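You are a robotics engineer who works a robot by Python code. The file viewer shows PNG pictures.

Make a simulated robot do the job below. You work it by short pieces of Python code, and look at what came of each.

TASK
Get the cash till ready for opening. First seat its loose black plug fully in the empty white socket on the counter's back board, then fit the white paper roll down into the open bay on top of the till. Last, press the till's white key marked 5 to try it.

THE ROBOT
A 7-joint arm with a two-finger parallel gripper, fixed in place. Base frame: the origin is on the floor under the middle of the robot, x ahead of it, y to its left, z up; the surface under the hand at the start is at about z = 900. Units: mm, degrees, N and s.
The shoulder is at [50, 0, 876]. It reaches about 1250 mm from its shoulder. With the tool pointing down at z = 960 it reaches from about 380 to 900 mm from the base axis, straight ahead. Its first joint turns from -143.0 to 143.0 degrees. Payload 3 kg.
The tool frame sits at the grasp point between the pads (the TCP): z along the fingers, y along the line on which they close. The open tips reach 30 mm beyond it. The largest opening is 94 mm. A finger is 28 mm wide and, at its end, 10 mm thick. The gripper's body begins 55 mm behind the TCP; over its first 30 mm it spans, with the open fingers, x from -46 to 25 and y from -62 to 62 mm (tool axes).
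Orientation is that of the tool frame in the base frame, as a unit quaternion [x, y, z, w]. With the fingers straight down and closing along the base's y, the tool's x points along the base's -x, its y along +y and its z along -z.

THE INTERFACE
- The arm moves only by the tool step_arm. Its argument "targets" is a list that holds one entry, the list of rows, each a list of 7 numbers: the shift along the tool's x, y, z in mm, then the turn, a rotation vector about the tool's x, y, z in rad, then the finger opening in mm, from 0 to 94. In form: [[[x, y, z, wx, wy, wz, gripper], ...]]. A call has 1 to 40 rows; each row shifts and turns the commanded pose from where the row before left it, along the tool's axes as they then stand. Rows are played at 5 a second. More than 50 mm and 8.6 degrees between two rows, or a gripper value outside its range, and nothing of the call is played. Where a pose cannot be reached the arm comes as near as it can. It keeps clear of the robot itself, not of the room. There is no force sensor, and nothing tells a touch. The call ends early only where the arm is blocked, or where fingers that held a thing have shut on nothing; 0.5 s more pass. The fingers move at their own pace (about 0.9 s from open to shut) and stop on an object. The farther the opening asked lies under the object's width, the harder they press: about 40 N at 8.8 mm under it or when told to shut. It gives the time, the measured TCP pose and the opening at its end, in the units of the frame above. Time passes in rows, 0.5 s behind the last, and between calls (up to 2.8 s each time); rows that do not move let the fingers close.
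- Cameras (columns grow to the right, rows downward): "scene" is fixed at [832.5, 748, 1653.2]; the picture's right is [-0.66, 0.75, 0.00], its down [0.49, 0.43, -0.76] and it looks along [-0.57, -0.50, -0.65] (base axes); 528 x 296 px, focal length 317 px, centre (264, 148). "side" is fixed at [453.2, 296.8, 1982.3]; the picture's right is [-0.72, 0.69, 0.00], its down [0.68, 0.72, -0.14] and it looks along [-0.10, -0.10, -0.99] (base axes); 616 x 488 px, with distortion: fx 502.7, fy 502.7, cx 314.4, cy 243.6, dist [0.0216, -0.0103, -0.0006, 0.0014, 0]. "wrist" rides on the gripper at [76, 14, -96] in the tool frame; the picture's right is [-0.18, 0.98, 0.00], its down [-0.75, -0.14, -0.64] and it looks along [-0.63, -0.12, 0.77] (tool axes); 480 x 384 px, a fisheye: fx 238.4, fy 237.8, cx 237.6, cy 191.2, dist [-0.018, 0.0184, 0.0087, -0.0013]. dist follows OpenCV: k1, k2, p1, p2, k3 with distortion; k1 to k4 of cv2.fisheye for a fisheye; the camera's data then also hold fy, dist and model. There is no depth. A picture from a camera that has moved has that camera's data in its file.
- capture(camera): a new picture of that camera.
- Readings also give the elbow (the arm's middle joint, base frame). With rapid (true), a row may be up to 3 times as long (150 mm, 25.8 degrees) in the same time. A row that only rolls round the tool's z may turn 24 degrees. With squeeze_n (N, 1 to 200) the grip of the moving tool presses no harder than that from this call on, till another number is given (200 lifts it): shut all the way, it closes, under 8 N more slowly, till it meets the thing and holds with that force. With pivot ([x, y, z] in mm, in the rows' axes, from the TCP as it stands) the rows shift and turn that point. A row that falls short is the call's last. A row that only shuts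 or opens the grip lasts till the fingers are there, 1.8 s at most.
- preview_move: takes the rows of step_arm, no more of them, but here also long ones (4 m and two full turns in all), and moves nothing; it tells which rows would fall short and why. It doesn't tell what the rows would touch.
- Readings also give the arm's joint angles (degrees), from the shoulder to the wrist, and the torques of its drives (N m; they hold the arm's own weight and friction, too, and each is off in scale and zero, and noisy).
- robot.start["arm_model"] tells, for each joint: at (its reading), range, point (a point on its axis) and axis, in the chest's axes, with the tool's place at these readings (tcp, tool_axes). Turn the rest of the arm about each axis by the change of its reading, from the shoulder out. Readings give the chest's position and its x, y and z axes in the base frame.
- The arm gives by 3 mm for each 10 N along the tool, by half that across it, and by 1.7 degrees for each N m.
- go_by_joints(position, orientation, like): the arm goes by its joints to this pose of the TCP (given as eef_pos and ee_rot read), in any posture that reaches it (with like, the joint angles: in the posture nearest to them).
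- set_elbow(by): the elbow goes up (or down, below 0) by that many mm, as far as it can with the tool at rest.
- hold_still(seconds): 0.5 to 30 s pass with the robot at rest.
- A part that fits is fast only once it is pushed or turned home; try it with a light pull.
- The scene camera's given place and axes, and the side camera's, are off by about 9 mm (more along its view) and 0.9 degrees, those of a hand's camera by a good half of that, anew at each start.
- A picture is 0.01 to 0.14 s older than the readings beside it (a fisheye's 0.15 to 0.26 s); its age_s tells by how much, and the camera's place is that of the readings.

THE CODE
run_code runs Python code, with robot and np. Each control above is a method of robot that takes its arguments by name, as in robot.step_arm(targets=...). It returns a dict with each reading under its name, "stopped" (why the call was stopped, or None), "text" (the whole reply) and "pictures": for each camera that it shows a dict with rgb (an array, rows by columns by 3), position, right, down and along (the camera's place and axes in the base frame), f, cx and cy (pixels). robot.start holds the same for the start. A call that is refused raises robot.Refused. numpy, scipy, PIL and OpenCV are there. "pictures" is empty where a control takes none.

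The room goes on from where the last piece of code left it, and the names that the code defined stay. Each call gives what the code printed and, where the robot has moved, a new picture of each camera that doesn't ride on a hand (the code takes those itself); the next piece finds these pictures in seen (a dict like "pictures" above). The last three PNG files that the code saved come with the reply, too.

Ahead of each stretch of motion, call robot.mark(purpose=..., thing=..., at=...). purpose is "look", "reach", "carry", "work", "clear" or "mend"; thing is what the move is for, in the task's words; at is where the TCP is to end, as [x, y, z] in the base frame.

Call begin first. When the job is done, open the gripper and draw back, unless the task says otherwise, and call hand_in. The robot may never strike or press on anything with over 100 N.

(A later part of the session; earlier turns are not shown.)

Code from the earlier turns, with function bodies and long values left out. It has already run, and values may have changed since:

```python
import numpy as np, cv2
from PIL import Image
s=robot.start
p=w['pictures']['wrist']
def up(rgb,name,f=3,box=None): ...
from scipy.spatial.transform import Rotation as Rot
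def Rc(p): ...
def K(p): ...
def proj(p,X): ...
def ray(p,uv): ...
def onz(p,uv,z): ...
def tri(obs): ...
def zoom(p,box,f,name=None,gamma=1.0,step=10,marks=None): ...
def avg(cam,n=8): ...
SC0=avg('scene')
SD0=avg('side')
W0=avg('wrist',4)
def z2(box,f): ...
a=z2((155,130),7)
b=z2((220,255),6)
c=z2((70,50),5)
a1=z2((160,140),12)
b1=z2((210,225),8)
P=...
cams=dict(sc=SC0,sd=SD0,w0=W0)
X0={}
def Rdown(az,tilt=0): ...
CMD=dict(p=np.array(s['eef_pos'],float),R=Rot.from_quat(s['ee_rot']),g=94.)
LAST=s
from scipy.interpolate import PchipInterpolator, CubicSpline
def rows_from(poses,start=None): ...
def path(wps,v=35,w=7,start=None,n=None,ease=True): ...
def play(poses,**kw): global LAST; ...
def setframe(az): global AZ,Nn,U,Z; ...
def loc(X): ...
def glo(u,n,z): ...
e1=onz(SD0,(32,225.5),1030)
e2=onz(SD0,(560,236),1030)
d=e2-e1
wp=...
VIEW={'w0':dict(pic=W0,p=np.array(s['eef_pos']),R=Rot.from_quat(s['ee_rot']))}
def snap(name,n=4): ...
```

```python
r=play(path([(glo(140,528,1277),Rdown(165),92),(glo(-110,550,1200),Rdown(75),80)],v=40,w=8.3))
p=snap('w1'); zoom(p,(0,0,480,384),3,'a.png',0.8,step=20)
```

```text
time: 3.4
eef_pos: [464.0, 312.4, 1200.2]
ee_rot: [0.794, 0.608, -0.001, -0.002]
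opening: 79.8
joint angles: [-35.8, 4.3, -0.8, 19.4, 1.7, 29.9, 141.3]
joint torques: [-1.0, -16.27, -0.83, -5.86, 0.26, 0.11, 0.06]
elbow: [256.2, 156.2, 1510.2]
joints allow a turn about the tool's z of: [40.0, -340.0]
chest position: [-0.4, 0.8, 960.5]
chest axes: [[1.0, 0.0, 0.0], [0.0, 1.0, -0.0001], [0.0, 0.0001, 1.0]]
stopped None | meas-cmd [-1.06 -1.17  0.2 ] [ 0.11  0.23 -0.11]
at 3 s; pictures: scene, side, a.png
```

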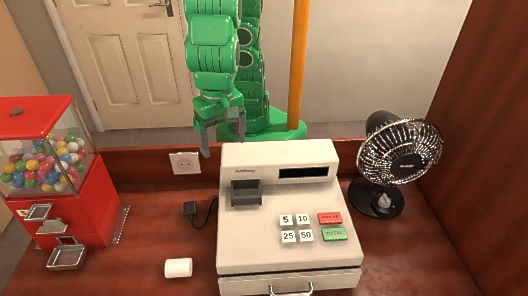

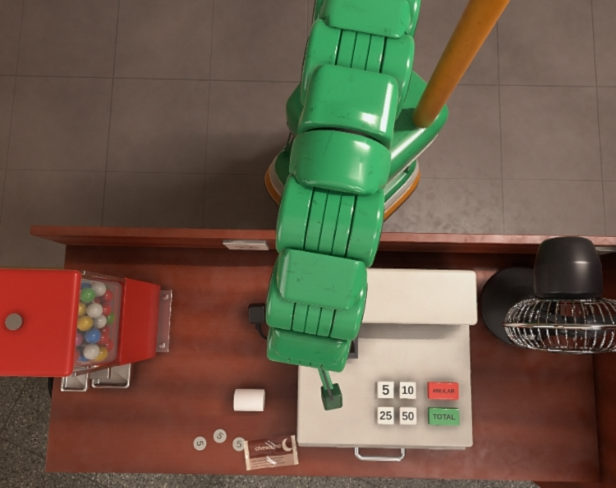

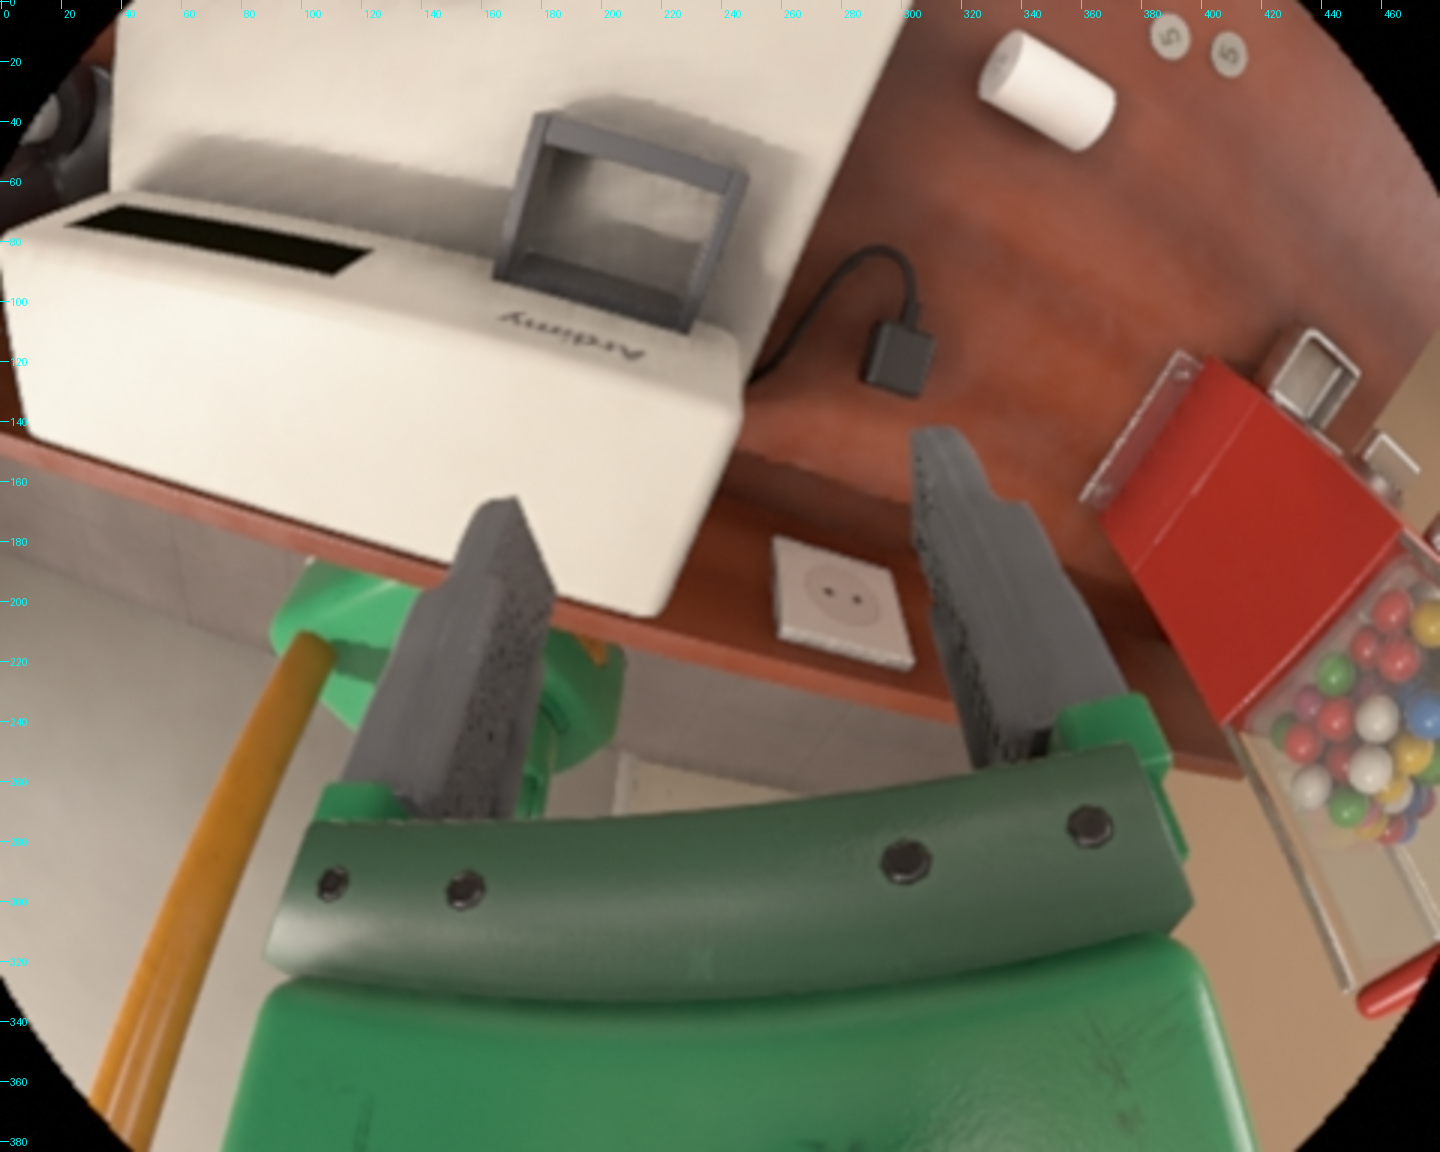

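```python
robot.mark(purpose='reach',thing='black plug',at=[float(x) for x in glo(-237,535,1060)])
r=play(path([(glo(-215,538,1160),Rdown(53),68),(glo(-237,535,1060),Rdown(47),62)],v=35,w=8))
p=snap('w2'); zoom(p,(0,0,480,384),3,'a.png',0.8,step=20)
zoom(cams['w1'],(240,70,340,230),9,'b.png',0.7)
```

```text
time: 5.8
eef_pos: [544.7, 214.0, 1059.9]
ee_rot: [0.917, 0.399, -0.001, 0.002]
opening: 61.3
joint angles: [-24.1, 6.0, 0.6, 23.9, -1.5, 22.1, 157.4]
joint torques: [0.21, -17.42, -1.66, -5.11, 0.27, 0.13, 0.03]
elbow: [337.4, 122.7, 1450.4]
joints allow a turn about the tool's z of: [30.0, -350.0]
chest position: [-0.3, 0.7, 960.5]
chest axes: [[1.0, 0.0, -0.0001], [0.0, 1.0, -0.0001], [0.0001, 0.0001, 1.0]]
stopped None | meas-cmd [-0.08  0.43 -0.1 ] [-0.26  0.01  0.03]
at 6 s; pictures: scene, side, a.png, b.png
```

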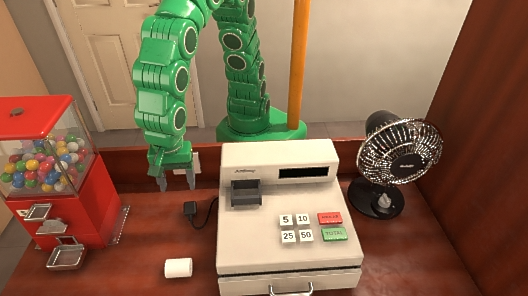

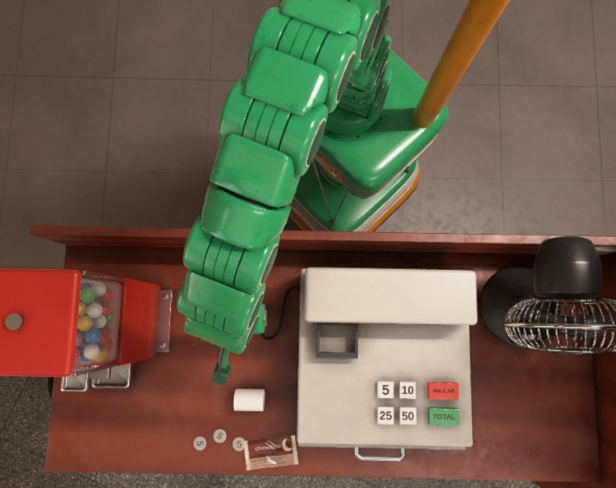

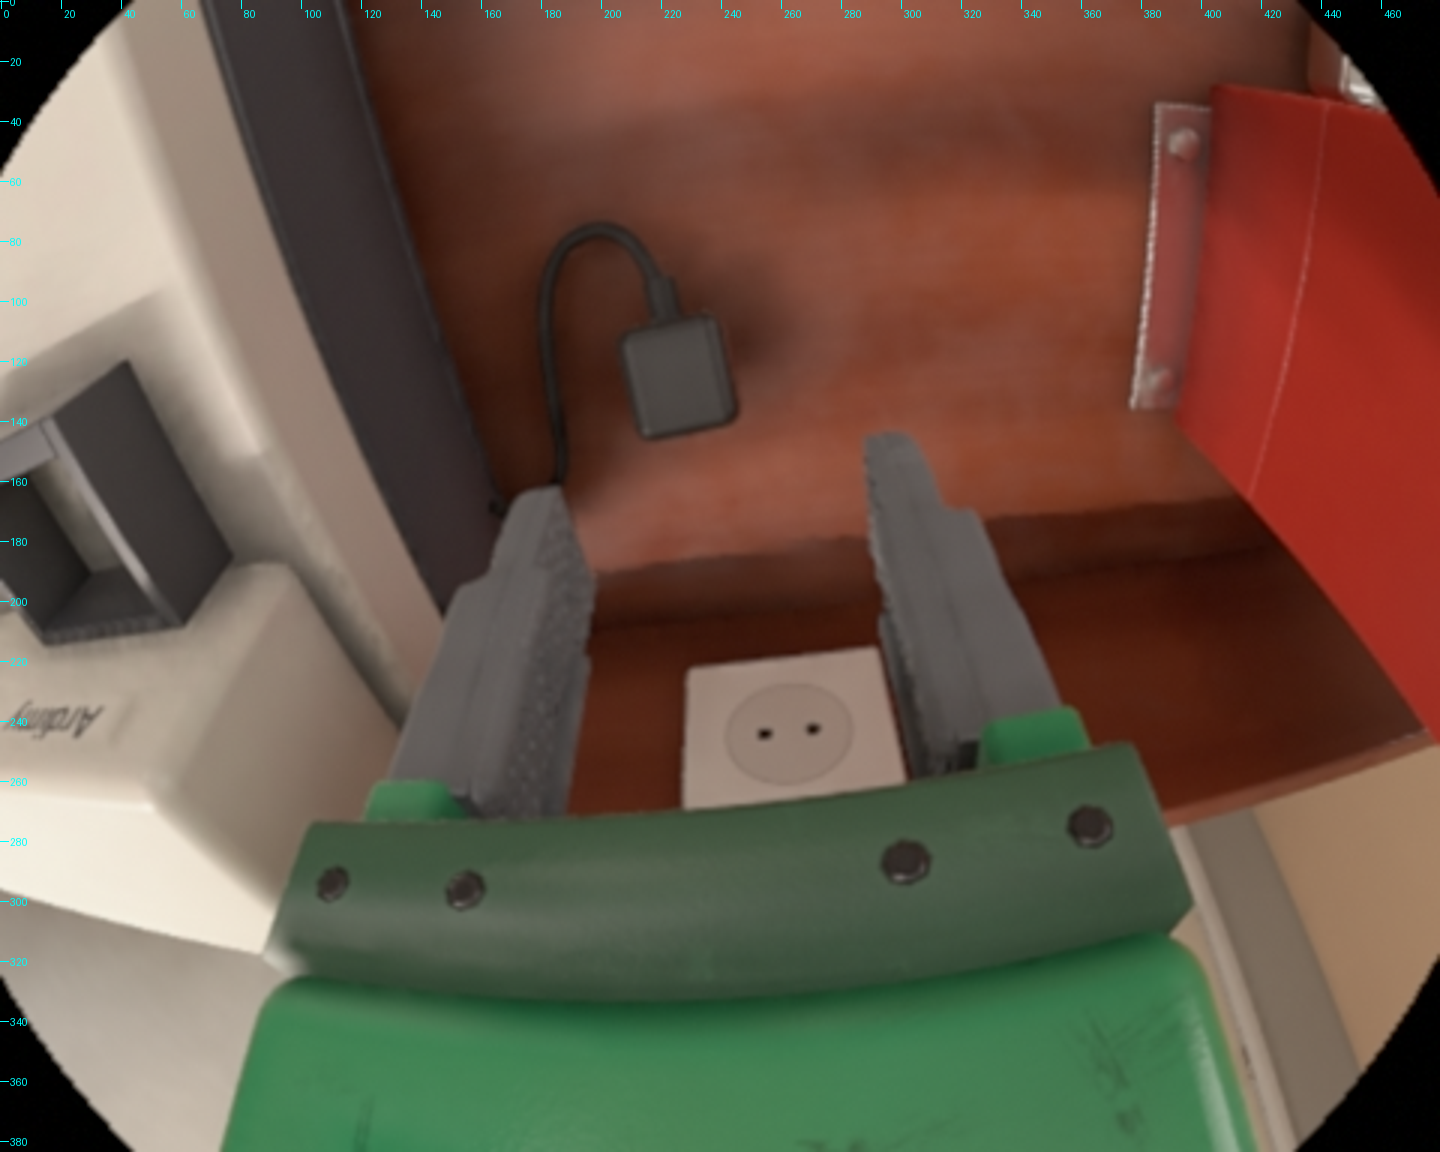

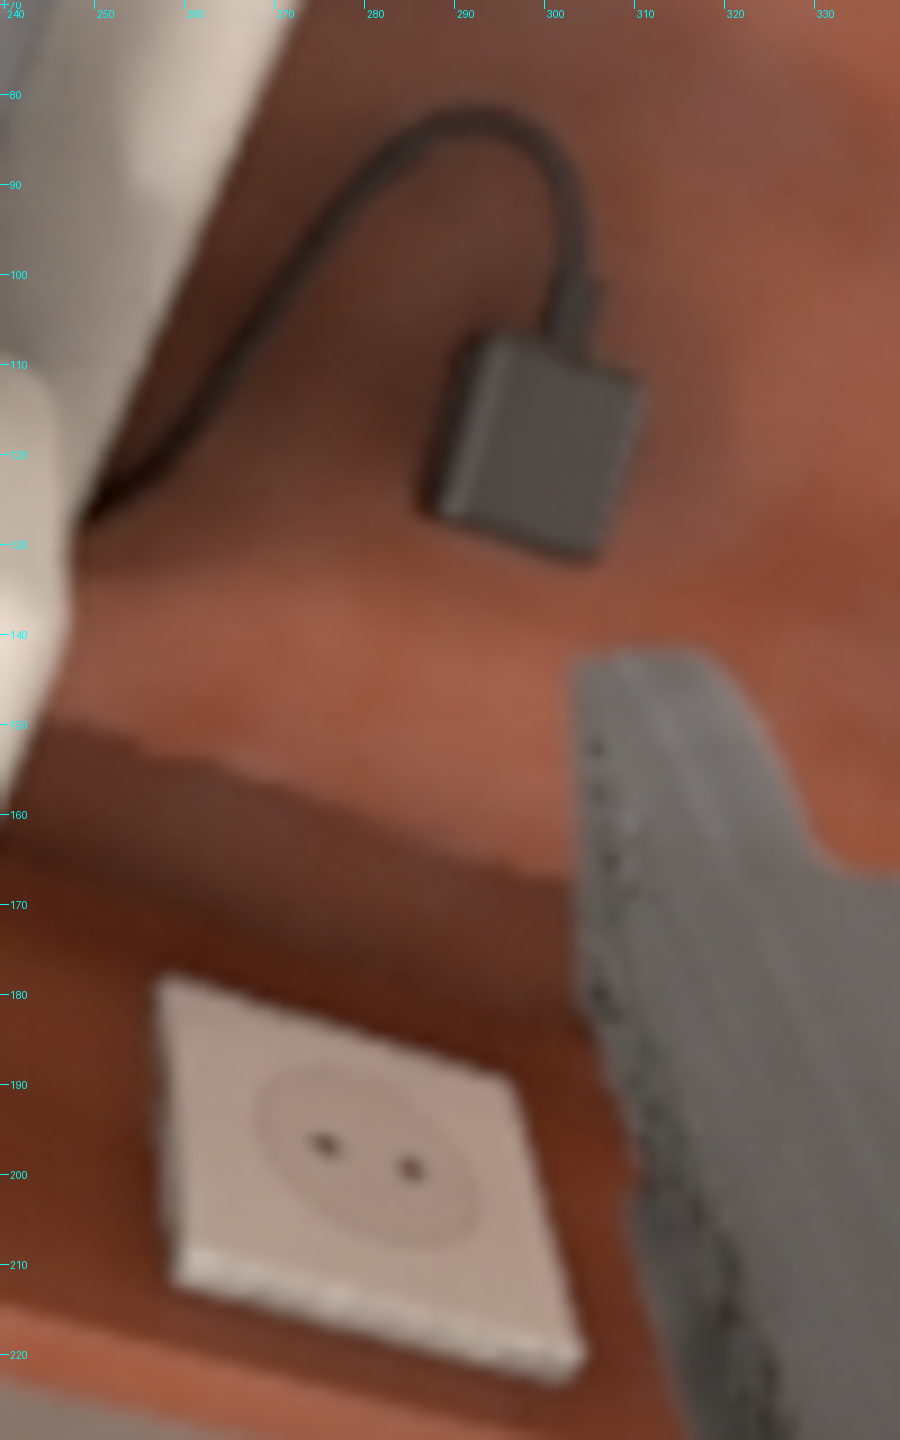

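```python
def montage(ims,name,cols=2):
    w=max(i.width for i in ims); h=max(i.height for i in ims); rows=(len(ims)+cols-1)//cols
    M=Image.new('RGB',(w*cols,h*rows))
    for k,i in enumerate(ims): M.paste(i,((k%cols)*w,(k//cols)*h))
    M.save(name)
def br(p,g=2.0): return p['rgb']*g
montage([zoom(br(SC0),(174,192,206,224),22,step=5),zoom(br(SD0),(240,298,272,330),22,step=5),zoom(br(cams['w1']),(276,96,320,140),16,step=5),zoom(br(cams['w2']),(194,90,258,154),11,step=5)],'a.png')
```

```text
at 6 s; pictures: a.png
```

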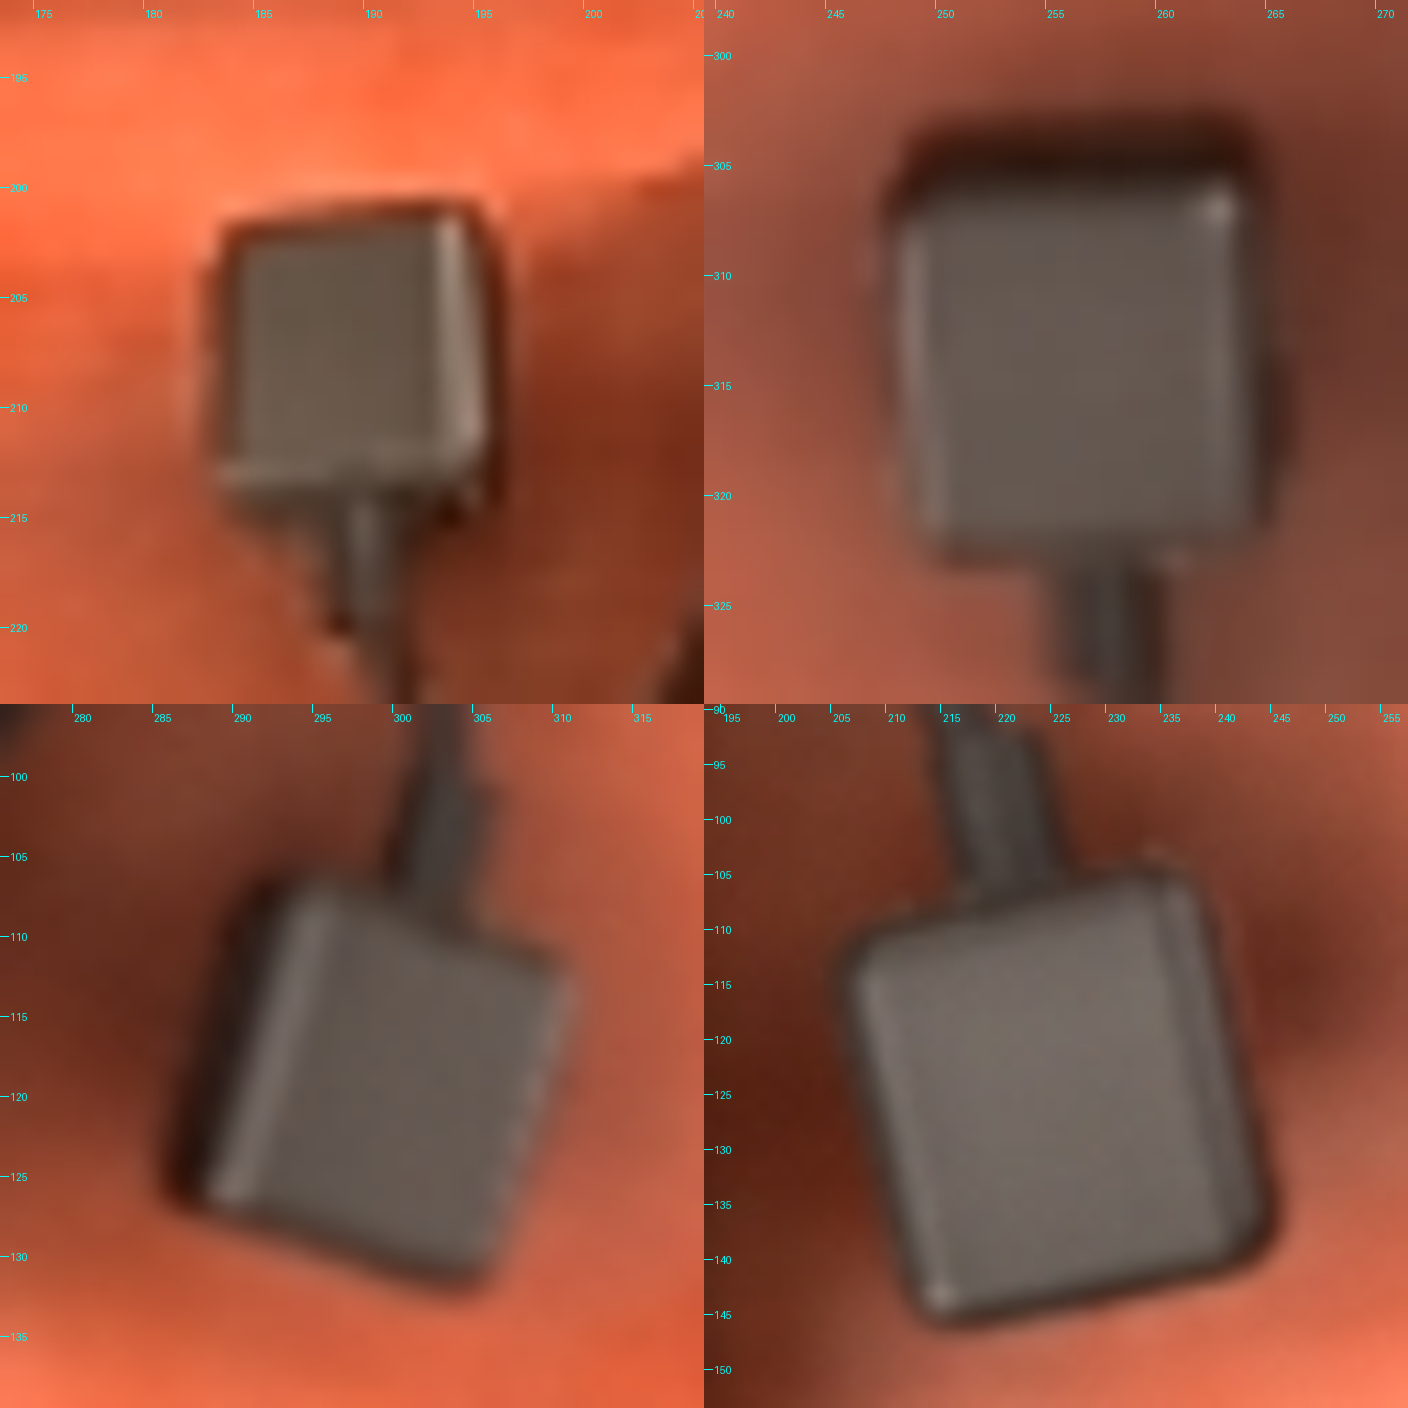

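```python
for n,v in VIEW.items():
    p=v['pic']; print(n,v['R'].inv().apply(p['position']-v['p']), np.round(v['R'].inv().apply(Rc(p)),4).tolist())
zoom(cams['w1'],(10,25,260,135),6,'a.png',0.8)
montage([zoom(cams['w1'],(320,0,420,60),8,gamma=.8),zoom(cams['w1'],(345,110,445,180),8,gamma=.8),zoom(cams['w2'],(0,115,100,225),8,gamma=.8),zoom(cams['w2'],(350,25,450,145),8,gamma=.8)],'b.png')
zoom(cams['w2'],(215,195,315,275),14,'c.png',0.8)
```

```text
w0 [ 76.   14.3 -98.1] [[-0.1842, 0.9829, 0.0005], [-0.7533, -0.1408, -0.6424], [-0.6312, -0.1187, 0.7664]]
w1 [ 77.08  15.44 -97.6 ] [[-0.1845, 0.9828, -0.0014], [-0.753, -0.1423, -0.6425], [-0.6316, -0.1175, 0.7664]]
w2 [ 75.92  14.94 -96.42] [[-0.182, 0.9834, -0.0022], [-0.7527, -0.1408, -0.6431], [-0.6328, -0.1154, 0.7657]]
at 6 s; pictures: a.png, b.png, c.png
```

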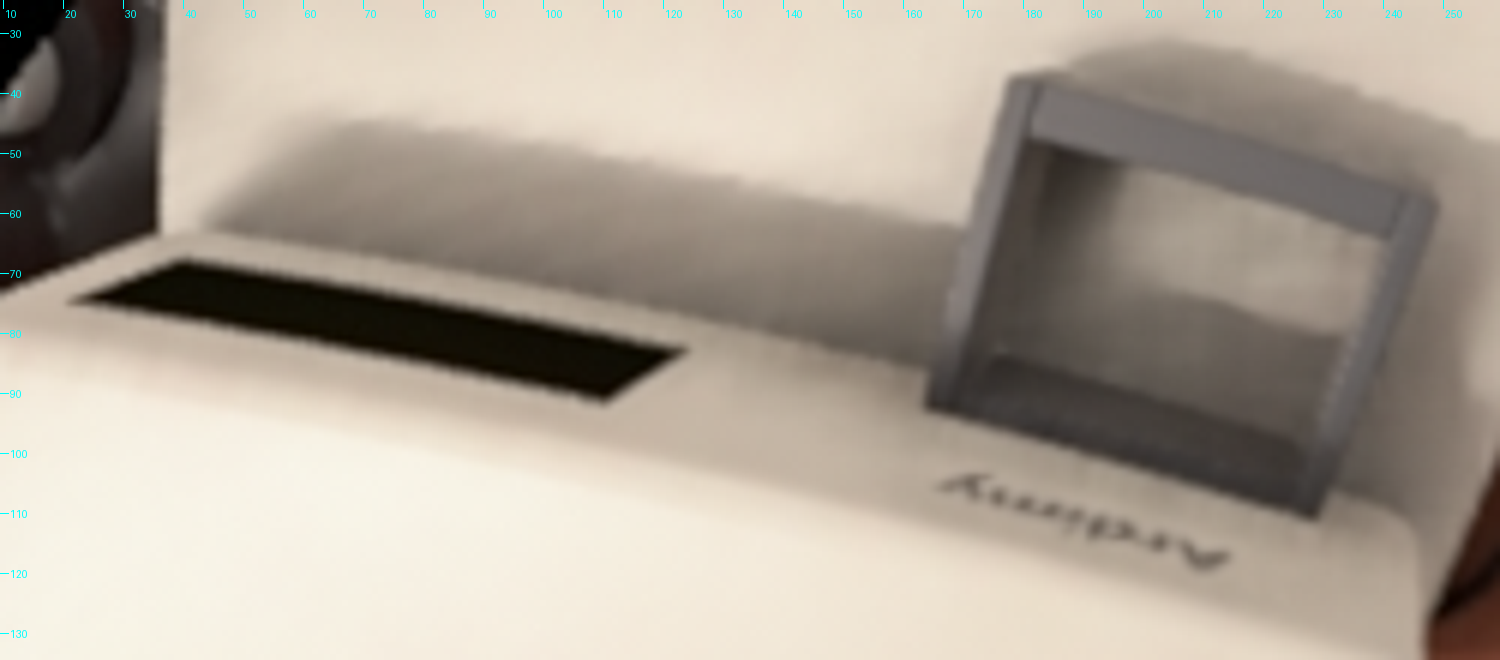

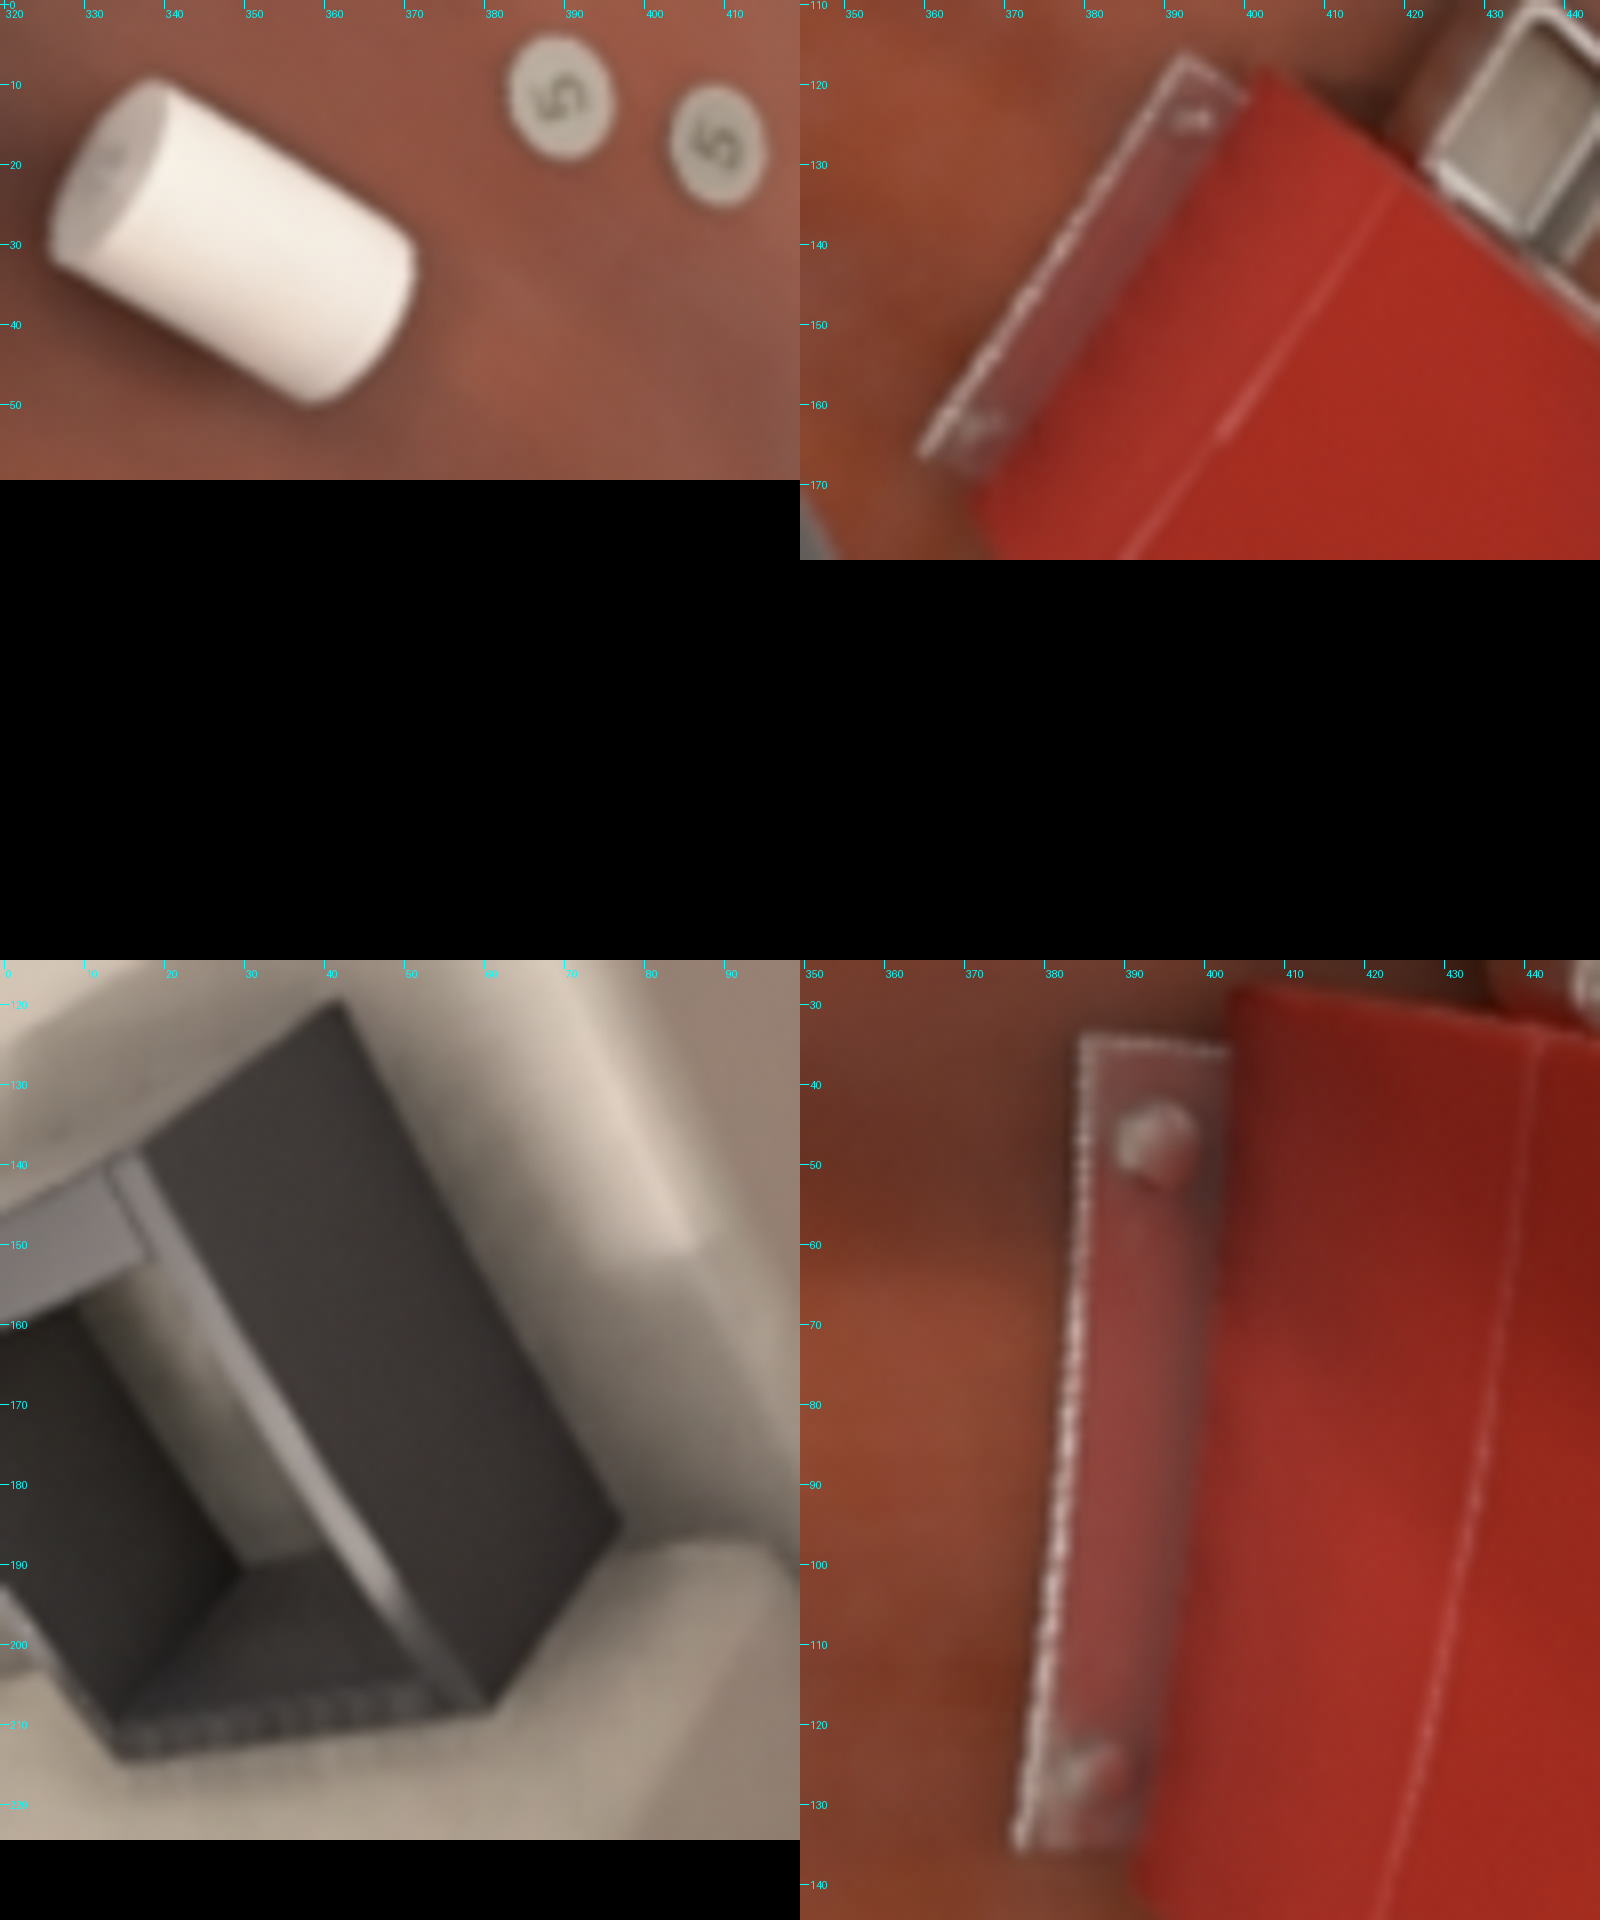

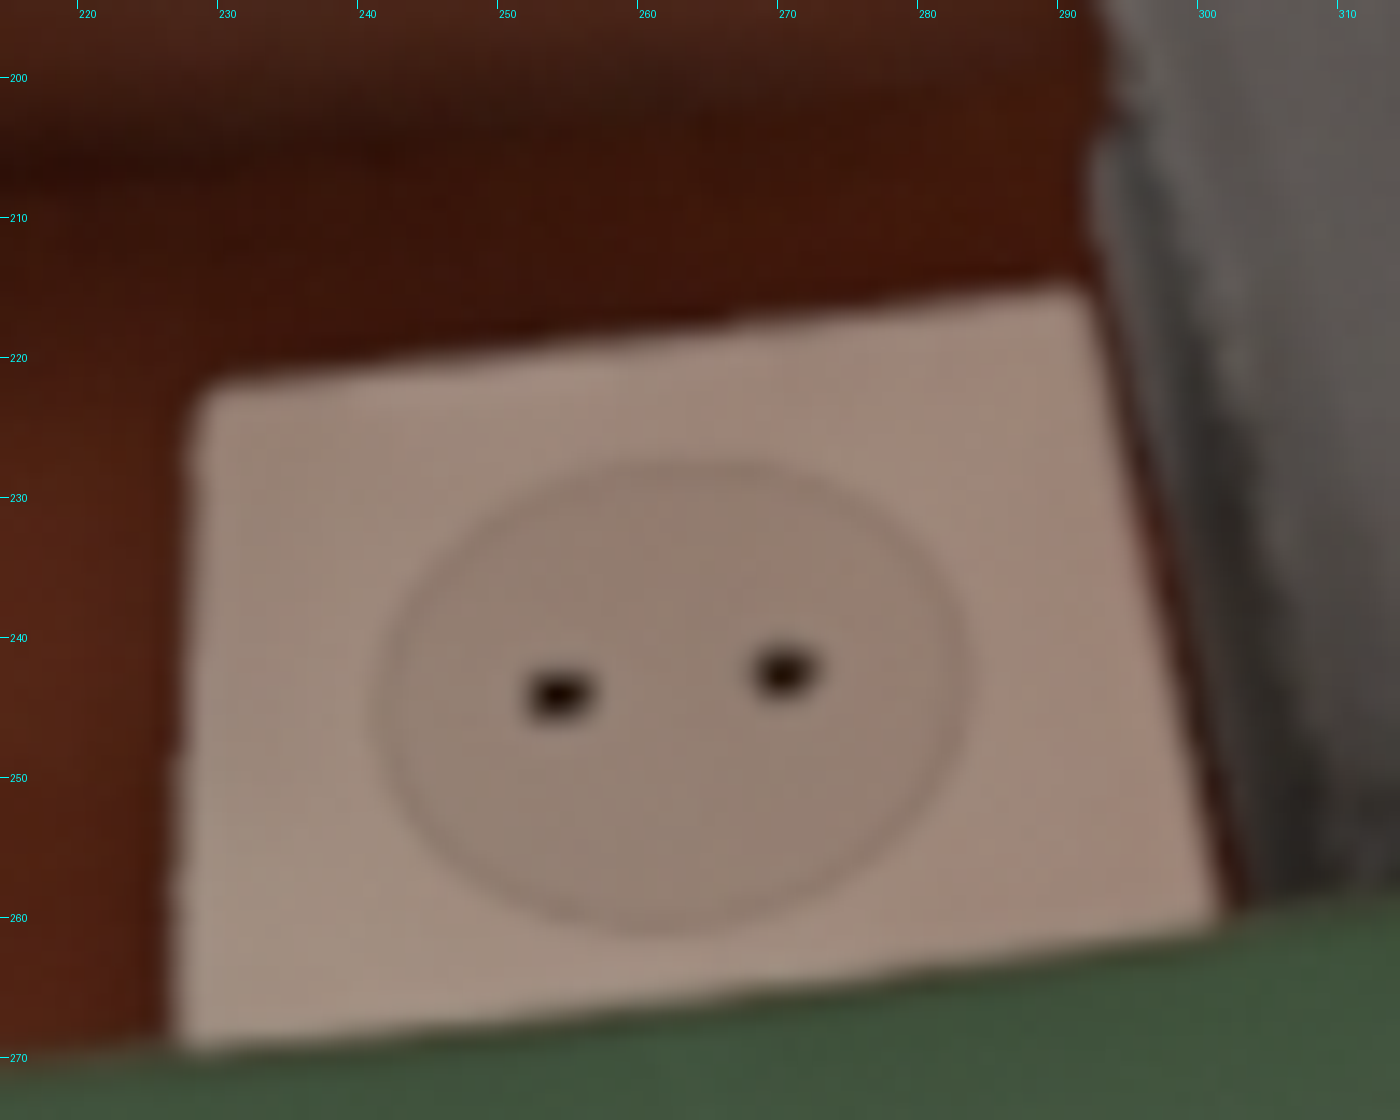

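```python
for n in ('w1','w2'):
    v=VIEW[n]; p=v['pic']; print(n,v['cR'].inv().apply(p['position']-v['cp']), np.round(v['cR'].inv().apply(Rc(p)),4).tolist())
for i in range(3): print(robot.capture(camera='wrist')['pictures']['wrist']['position'])
montage([zoom(SC0,(85,195,145,255),12,gamma=.8),zoom(SD0,(130,280,210,360),9,gamma=.8),zoom(SD0,(185,410,245,470),12,gamma=.8),zoom(SC0,(272,150,332,210),12,gamma=.8)],'a.png')
montage([zoom(SC0,(330,55,410,135),9,gamma=.8),zoom(VIEW['w1']['sc'],(180,85,260,165),9,gamma=.8),zoom(VIEW['w2']['sc'],(135,125,215,205),9,gamma=.8),zoom(SD0,(490,255,570,335),9,gamma=.8)],'b.png')
```

```text
w1 [ 75.57  15.31 -97.8 ] [[-0.1865, 0.9824, 0.0031], [-0.7532, -0.1409, -0.6425], [-0.6307, -0.1221, 0.7664]]
w2 [ 76.52  14.27 -96.1 ] [[-0.1814, 0.9834, -0.0056], [-0.7505, -0.1422, -0.6453], [-0.6355, -0.1129, 0.7639]]
[ 607.4  259.8 1156.1]
[ 607.4  259.8 1156.1]
[ 607.4  259.8 1156.1]
at 6 s; pictures: a.png, b.png
```

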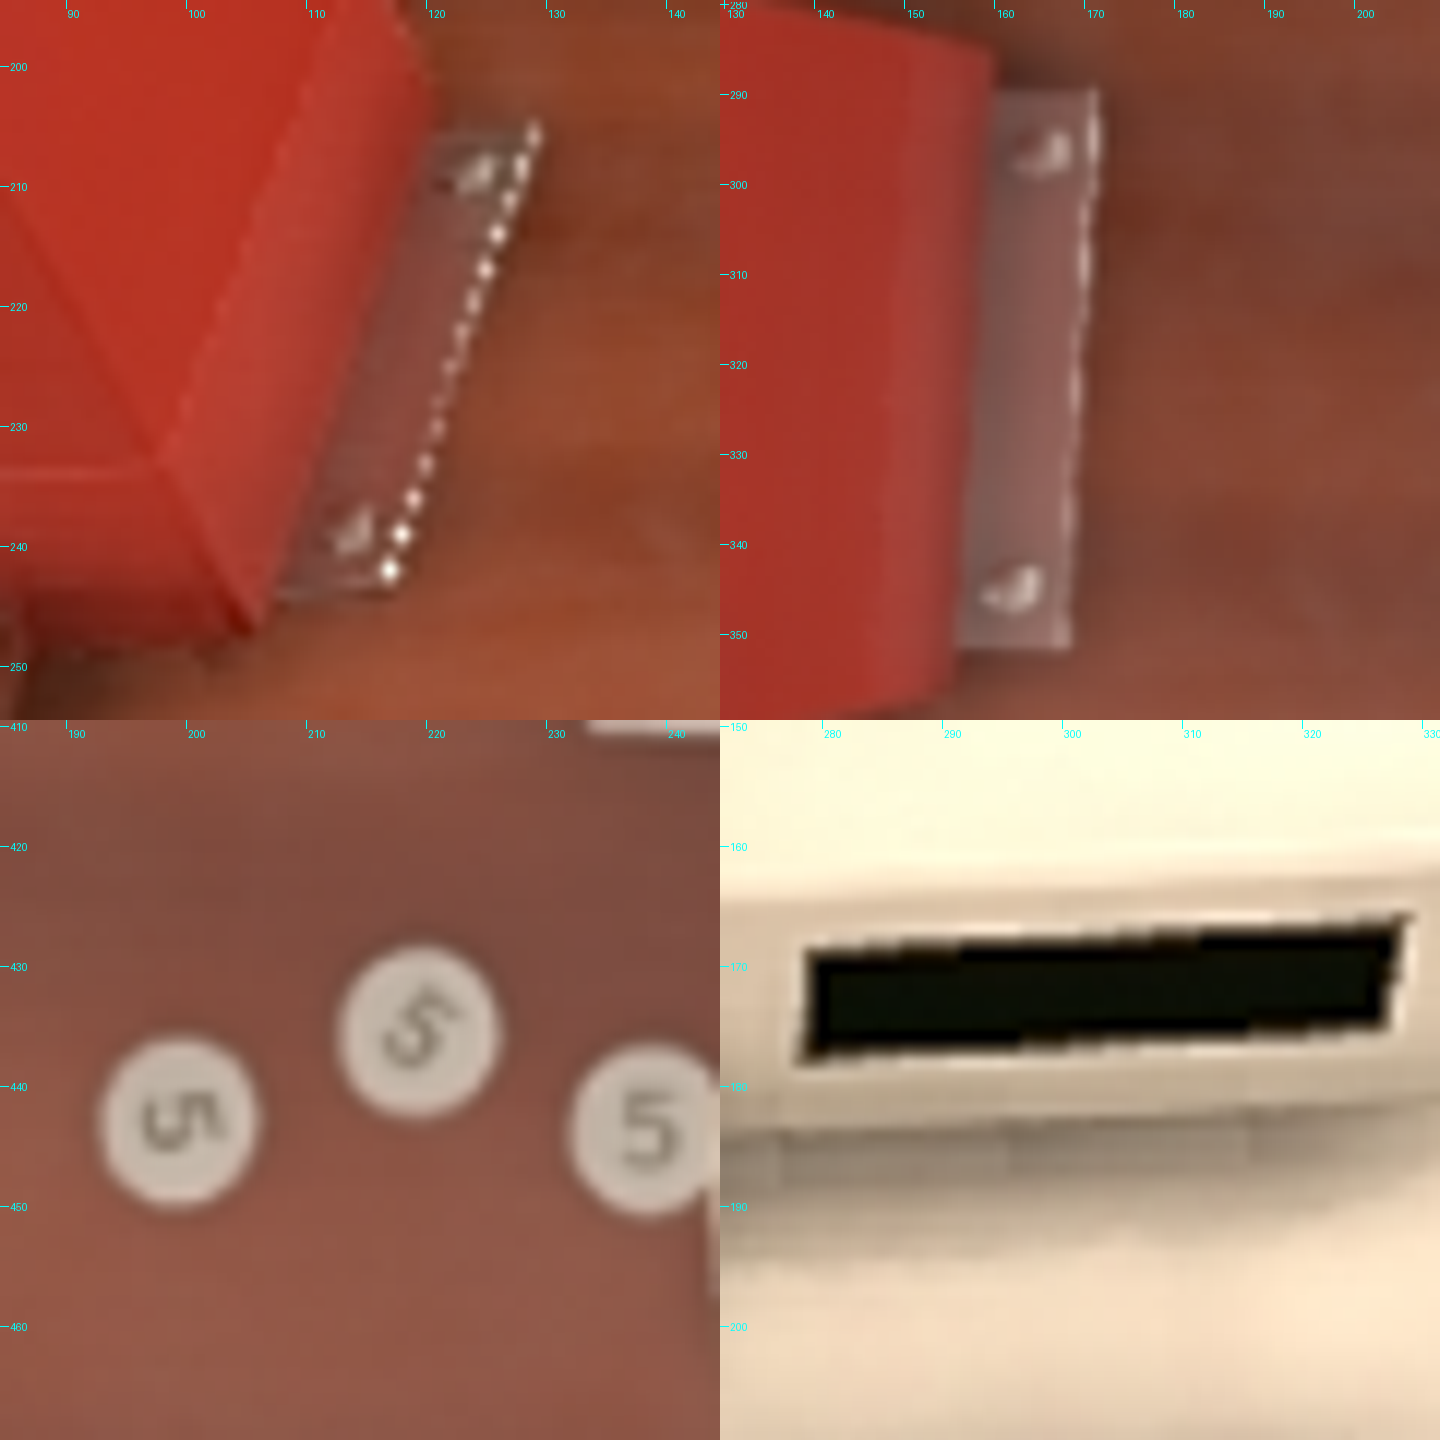

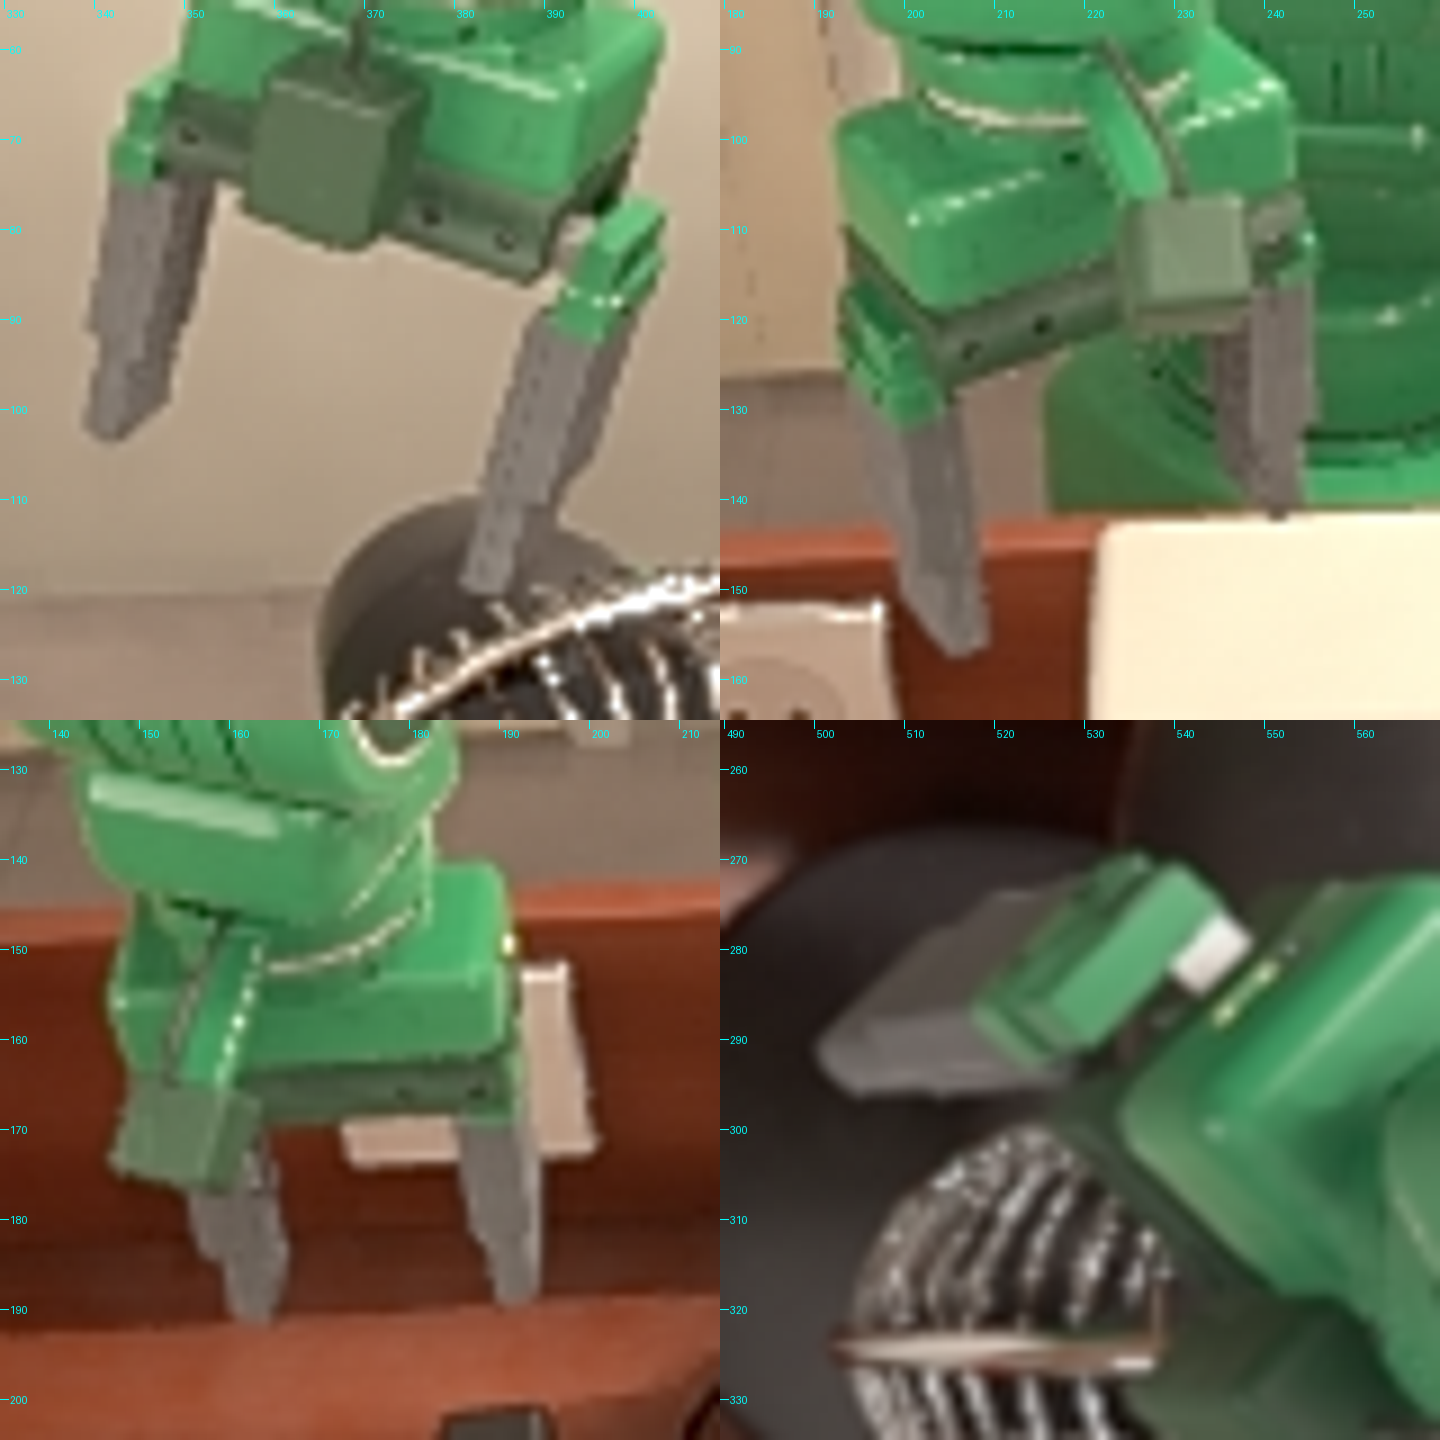

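```python
ims=[]
for n,(l,rr) in dict(w0=(135,300),w1=(142,290),w2=(155,275)).items():
    ims+= [zoom(br(cams[n],1.5),(l,155,l+50,205),10,step=5)]
for n,(l,rr) in dict(w0=(135,300),w1=(142,290),w2=(155,275)).items():
    ims+= [zoom(br(cams[n],1.5),(rr,135,rr+50,185),10,step=5)]
montage(ims,'a.png',3)
```

```text
at 6 s; pictures: a.png
```

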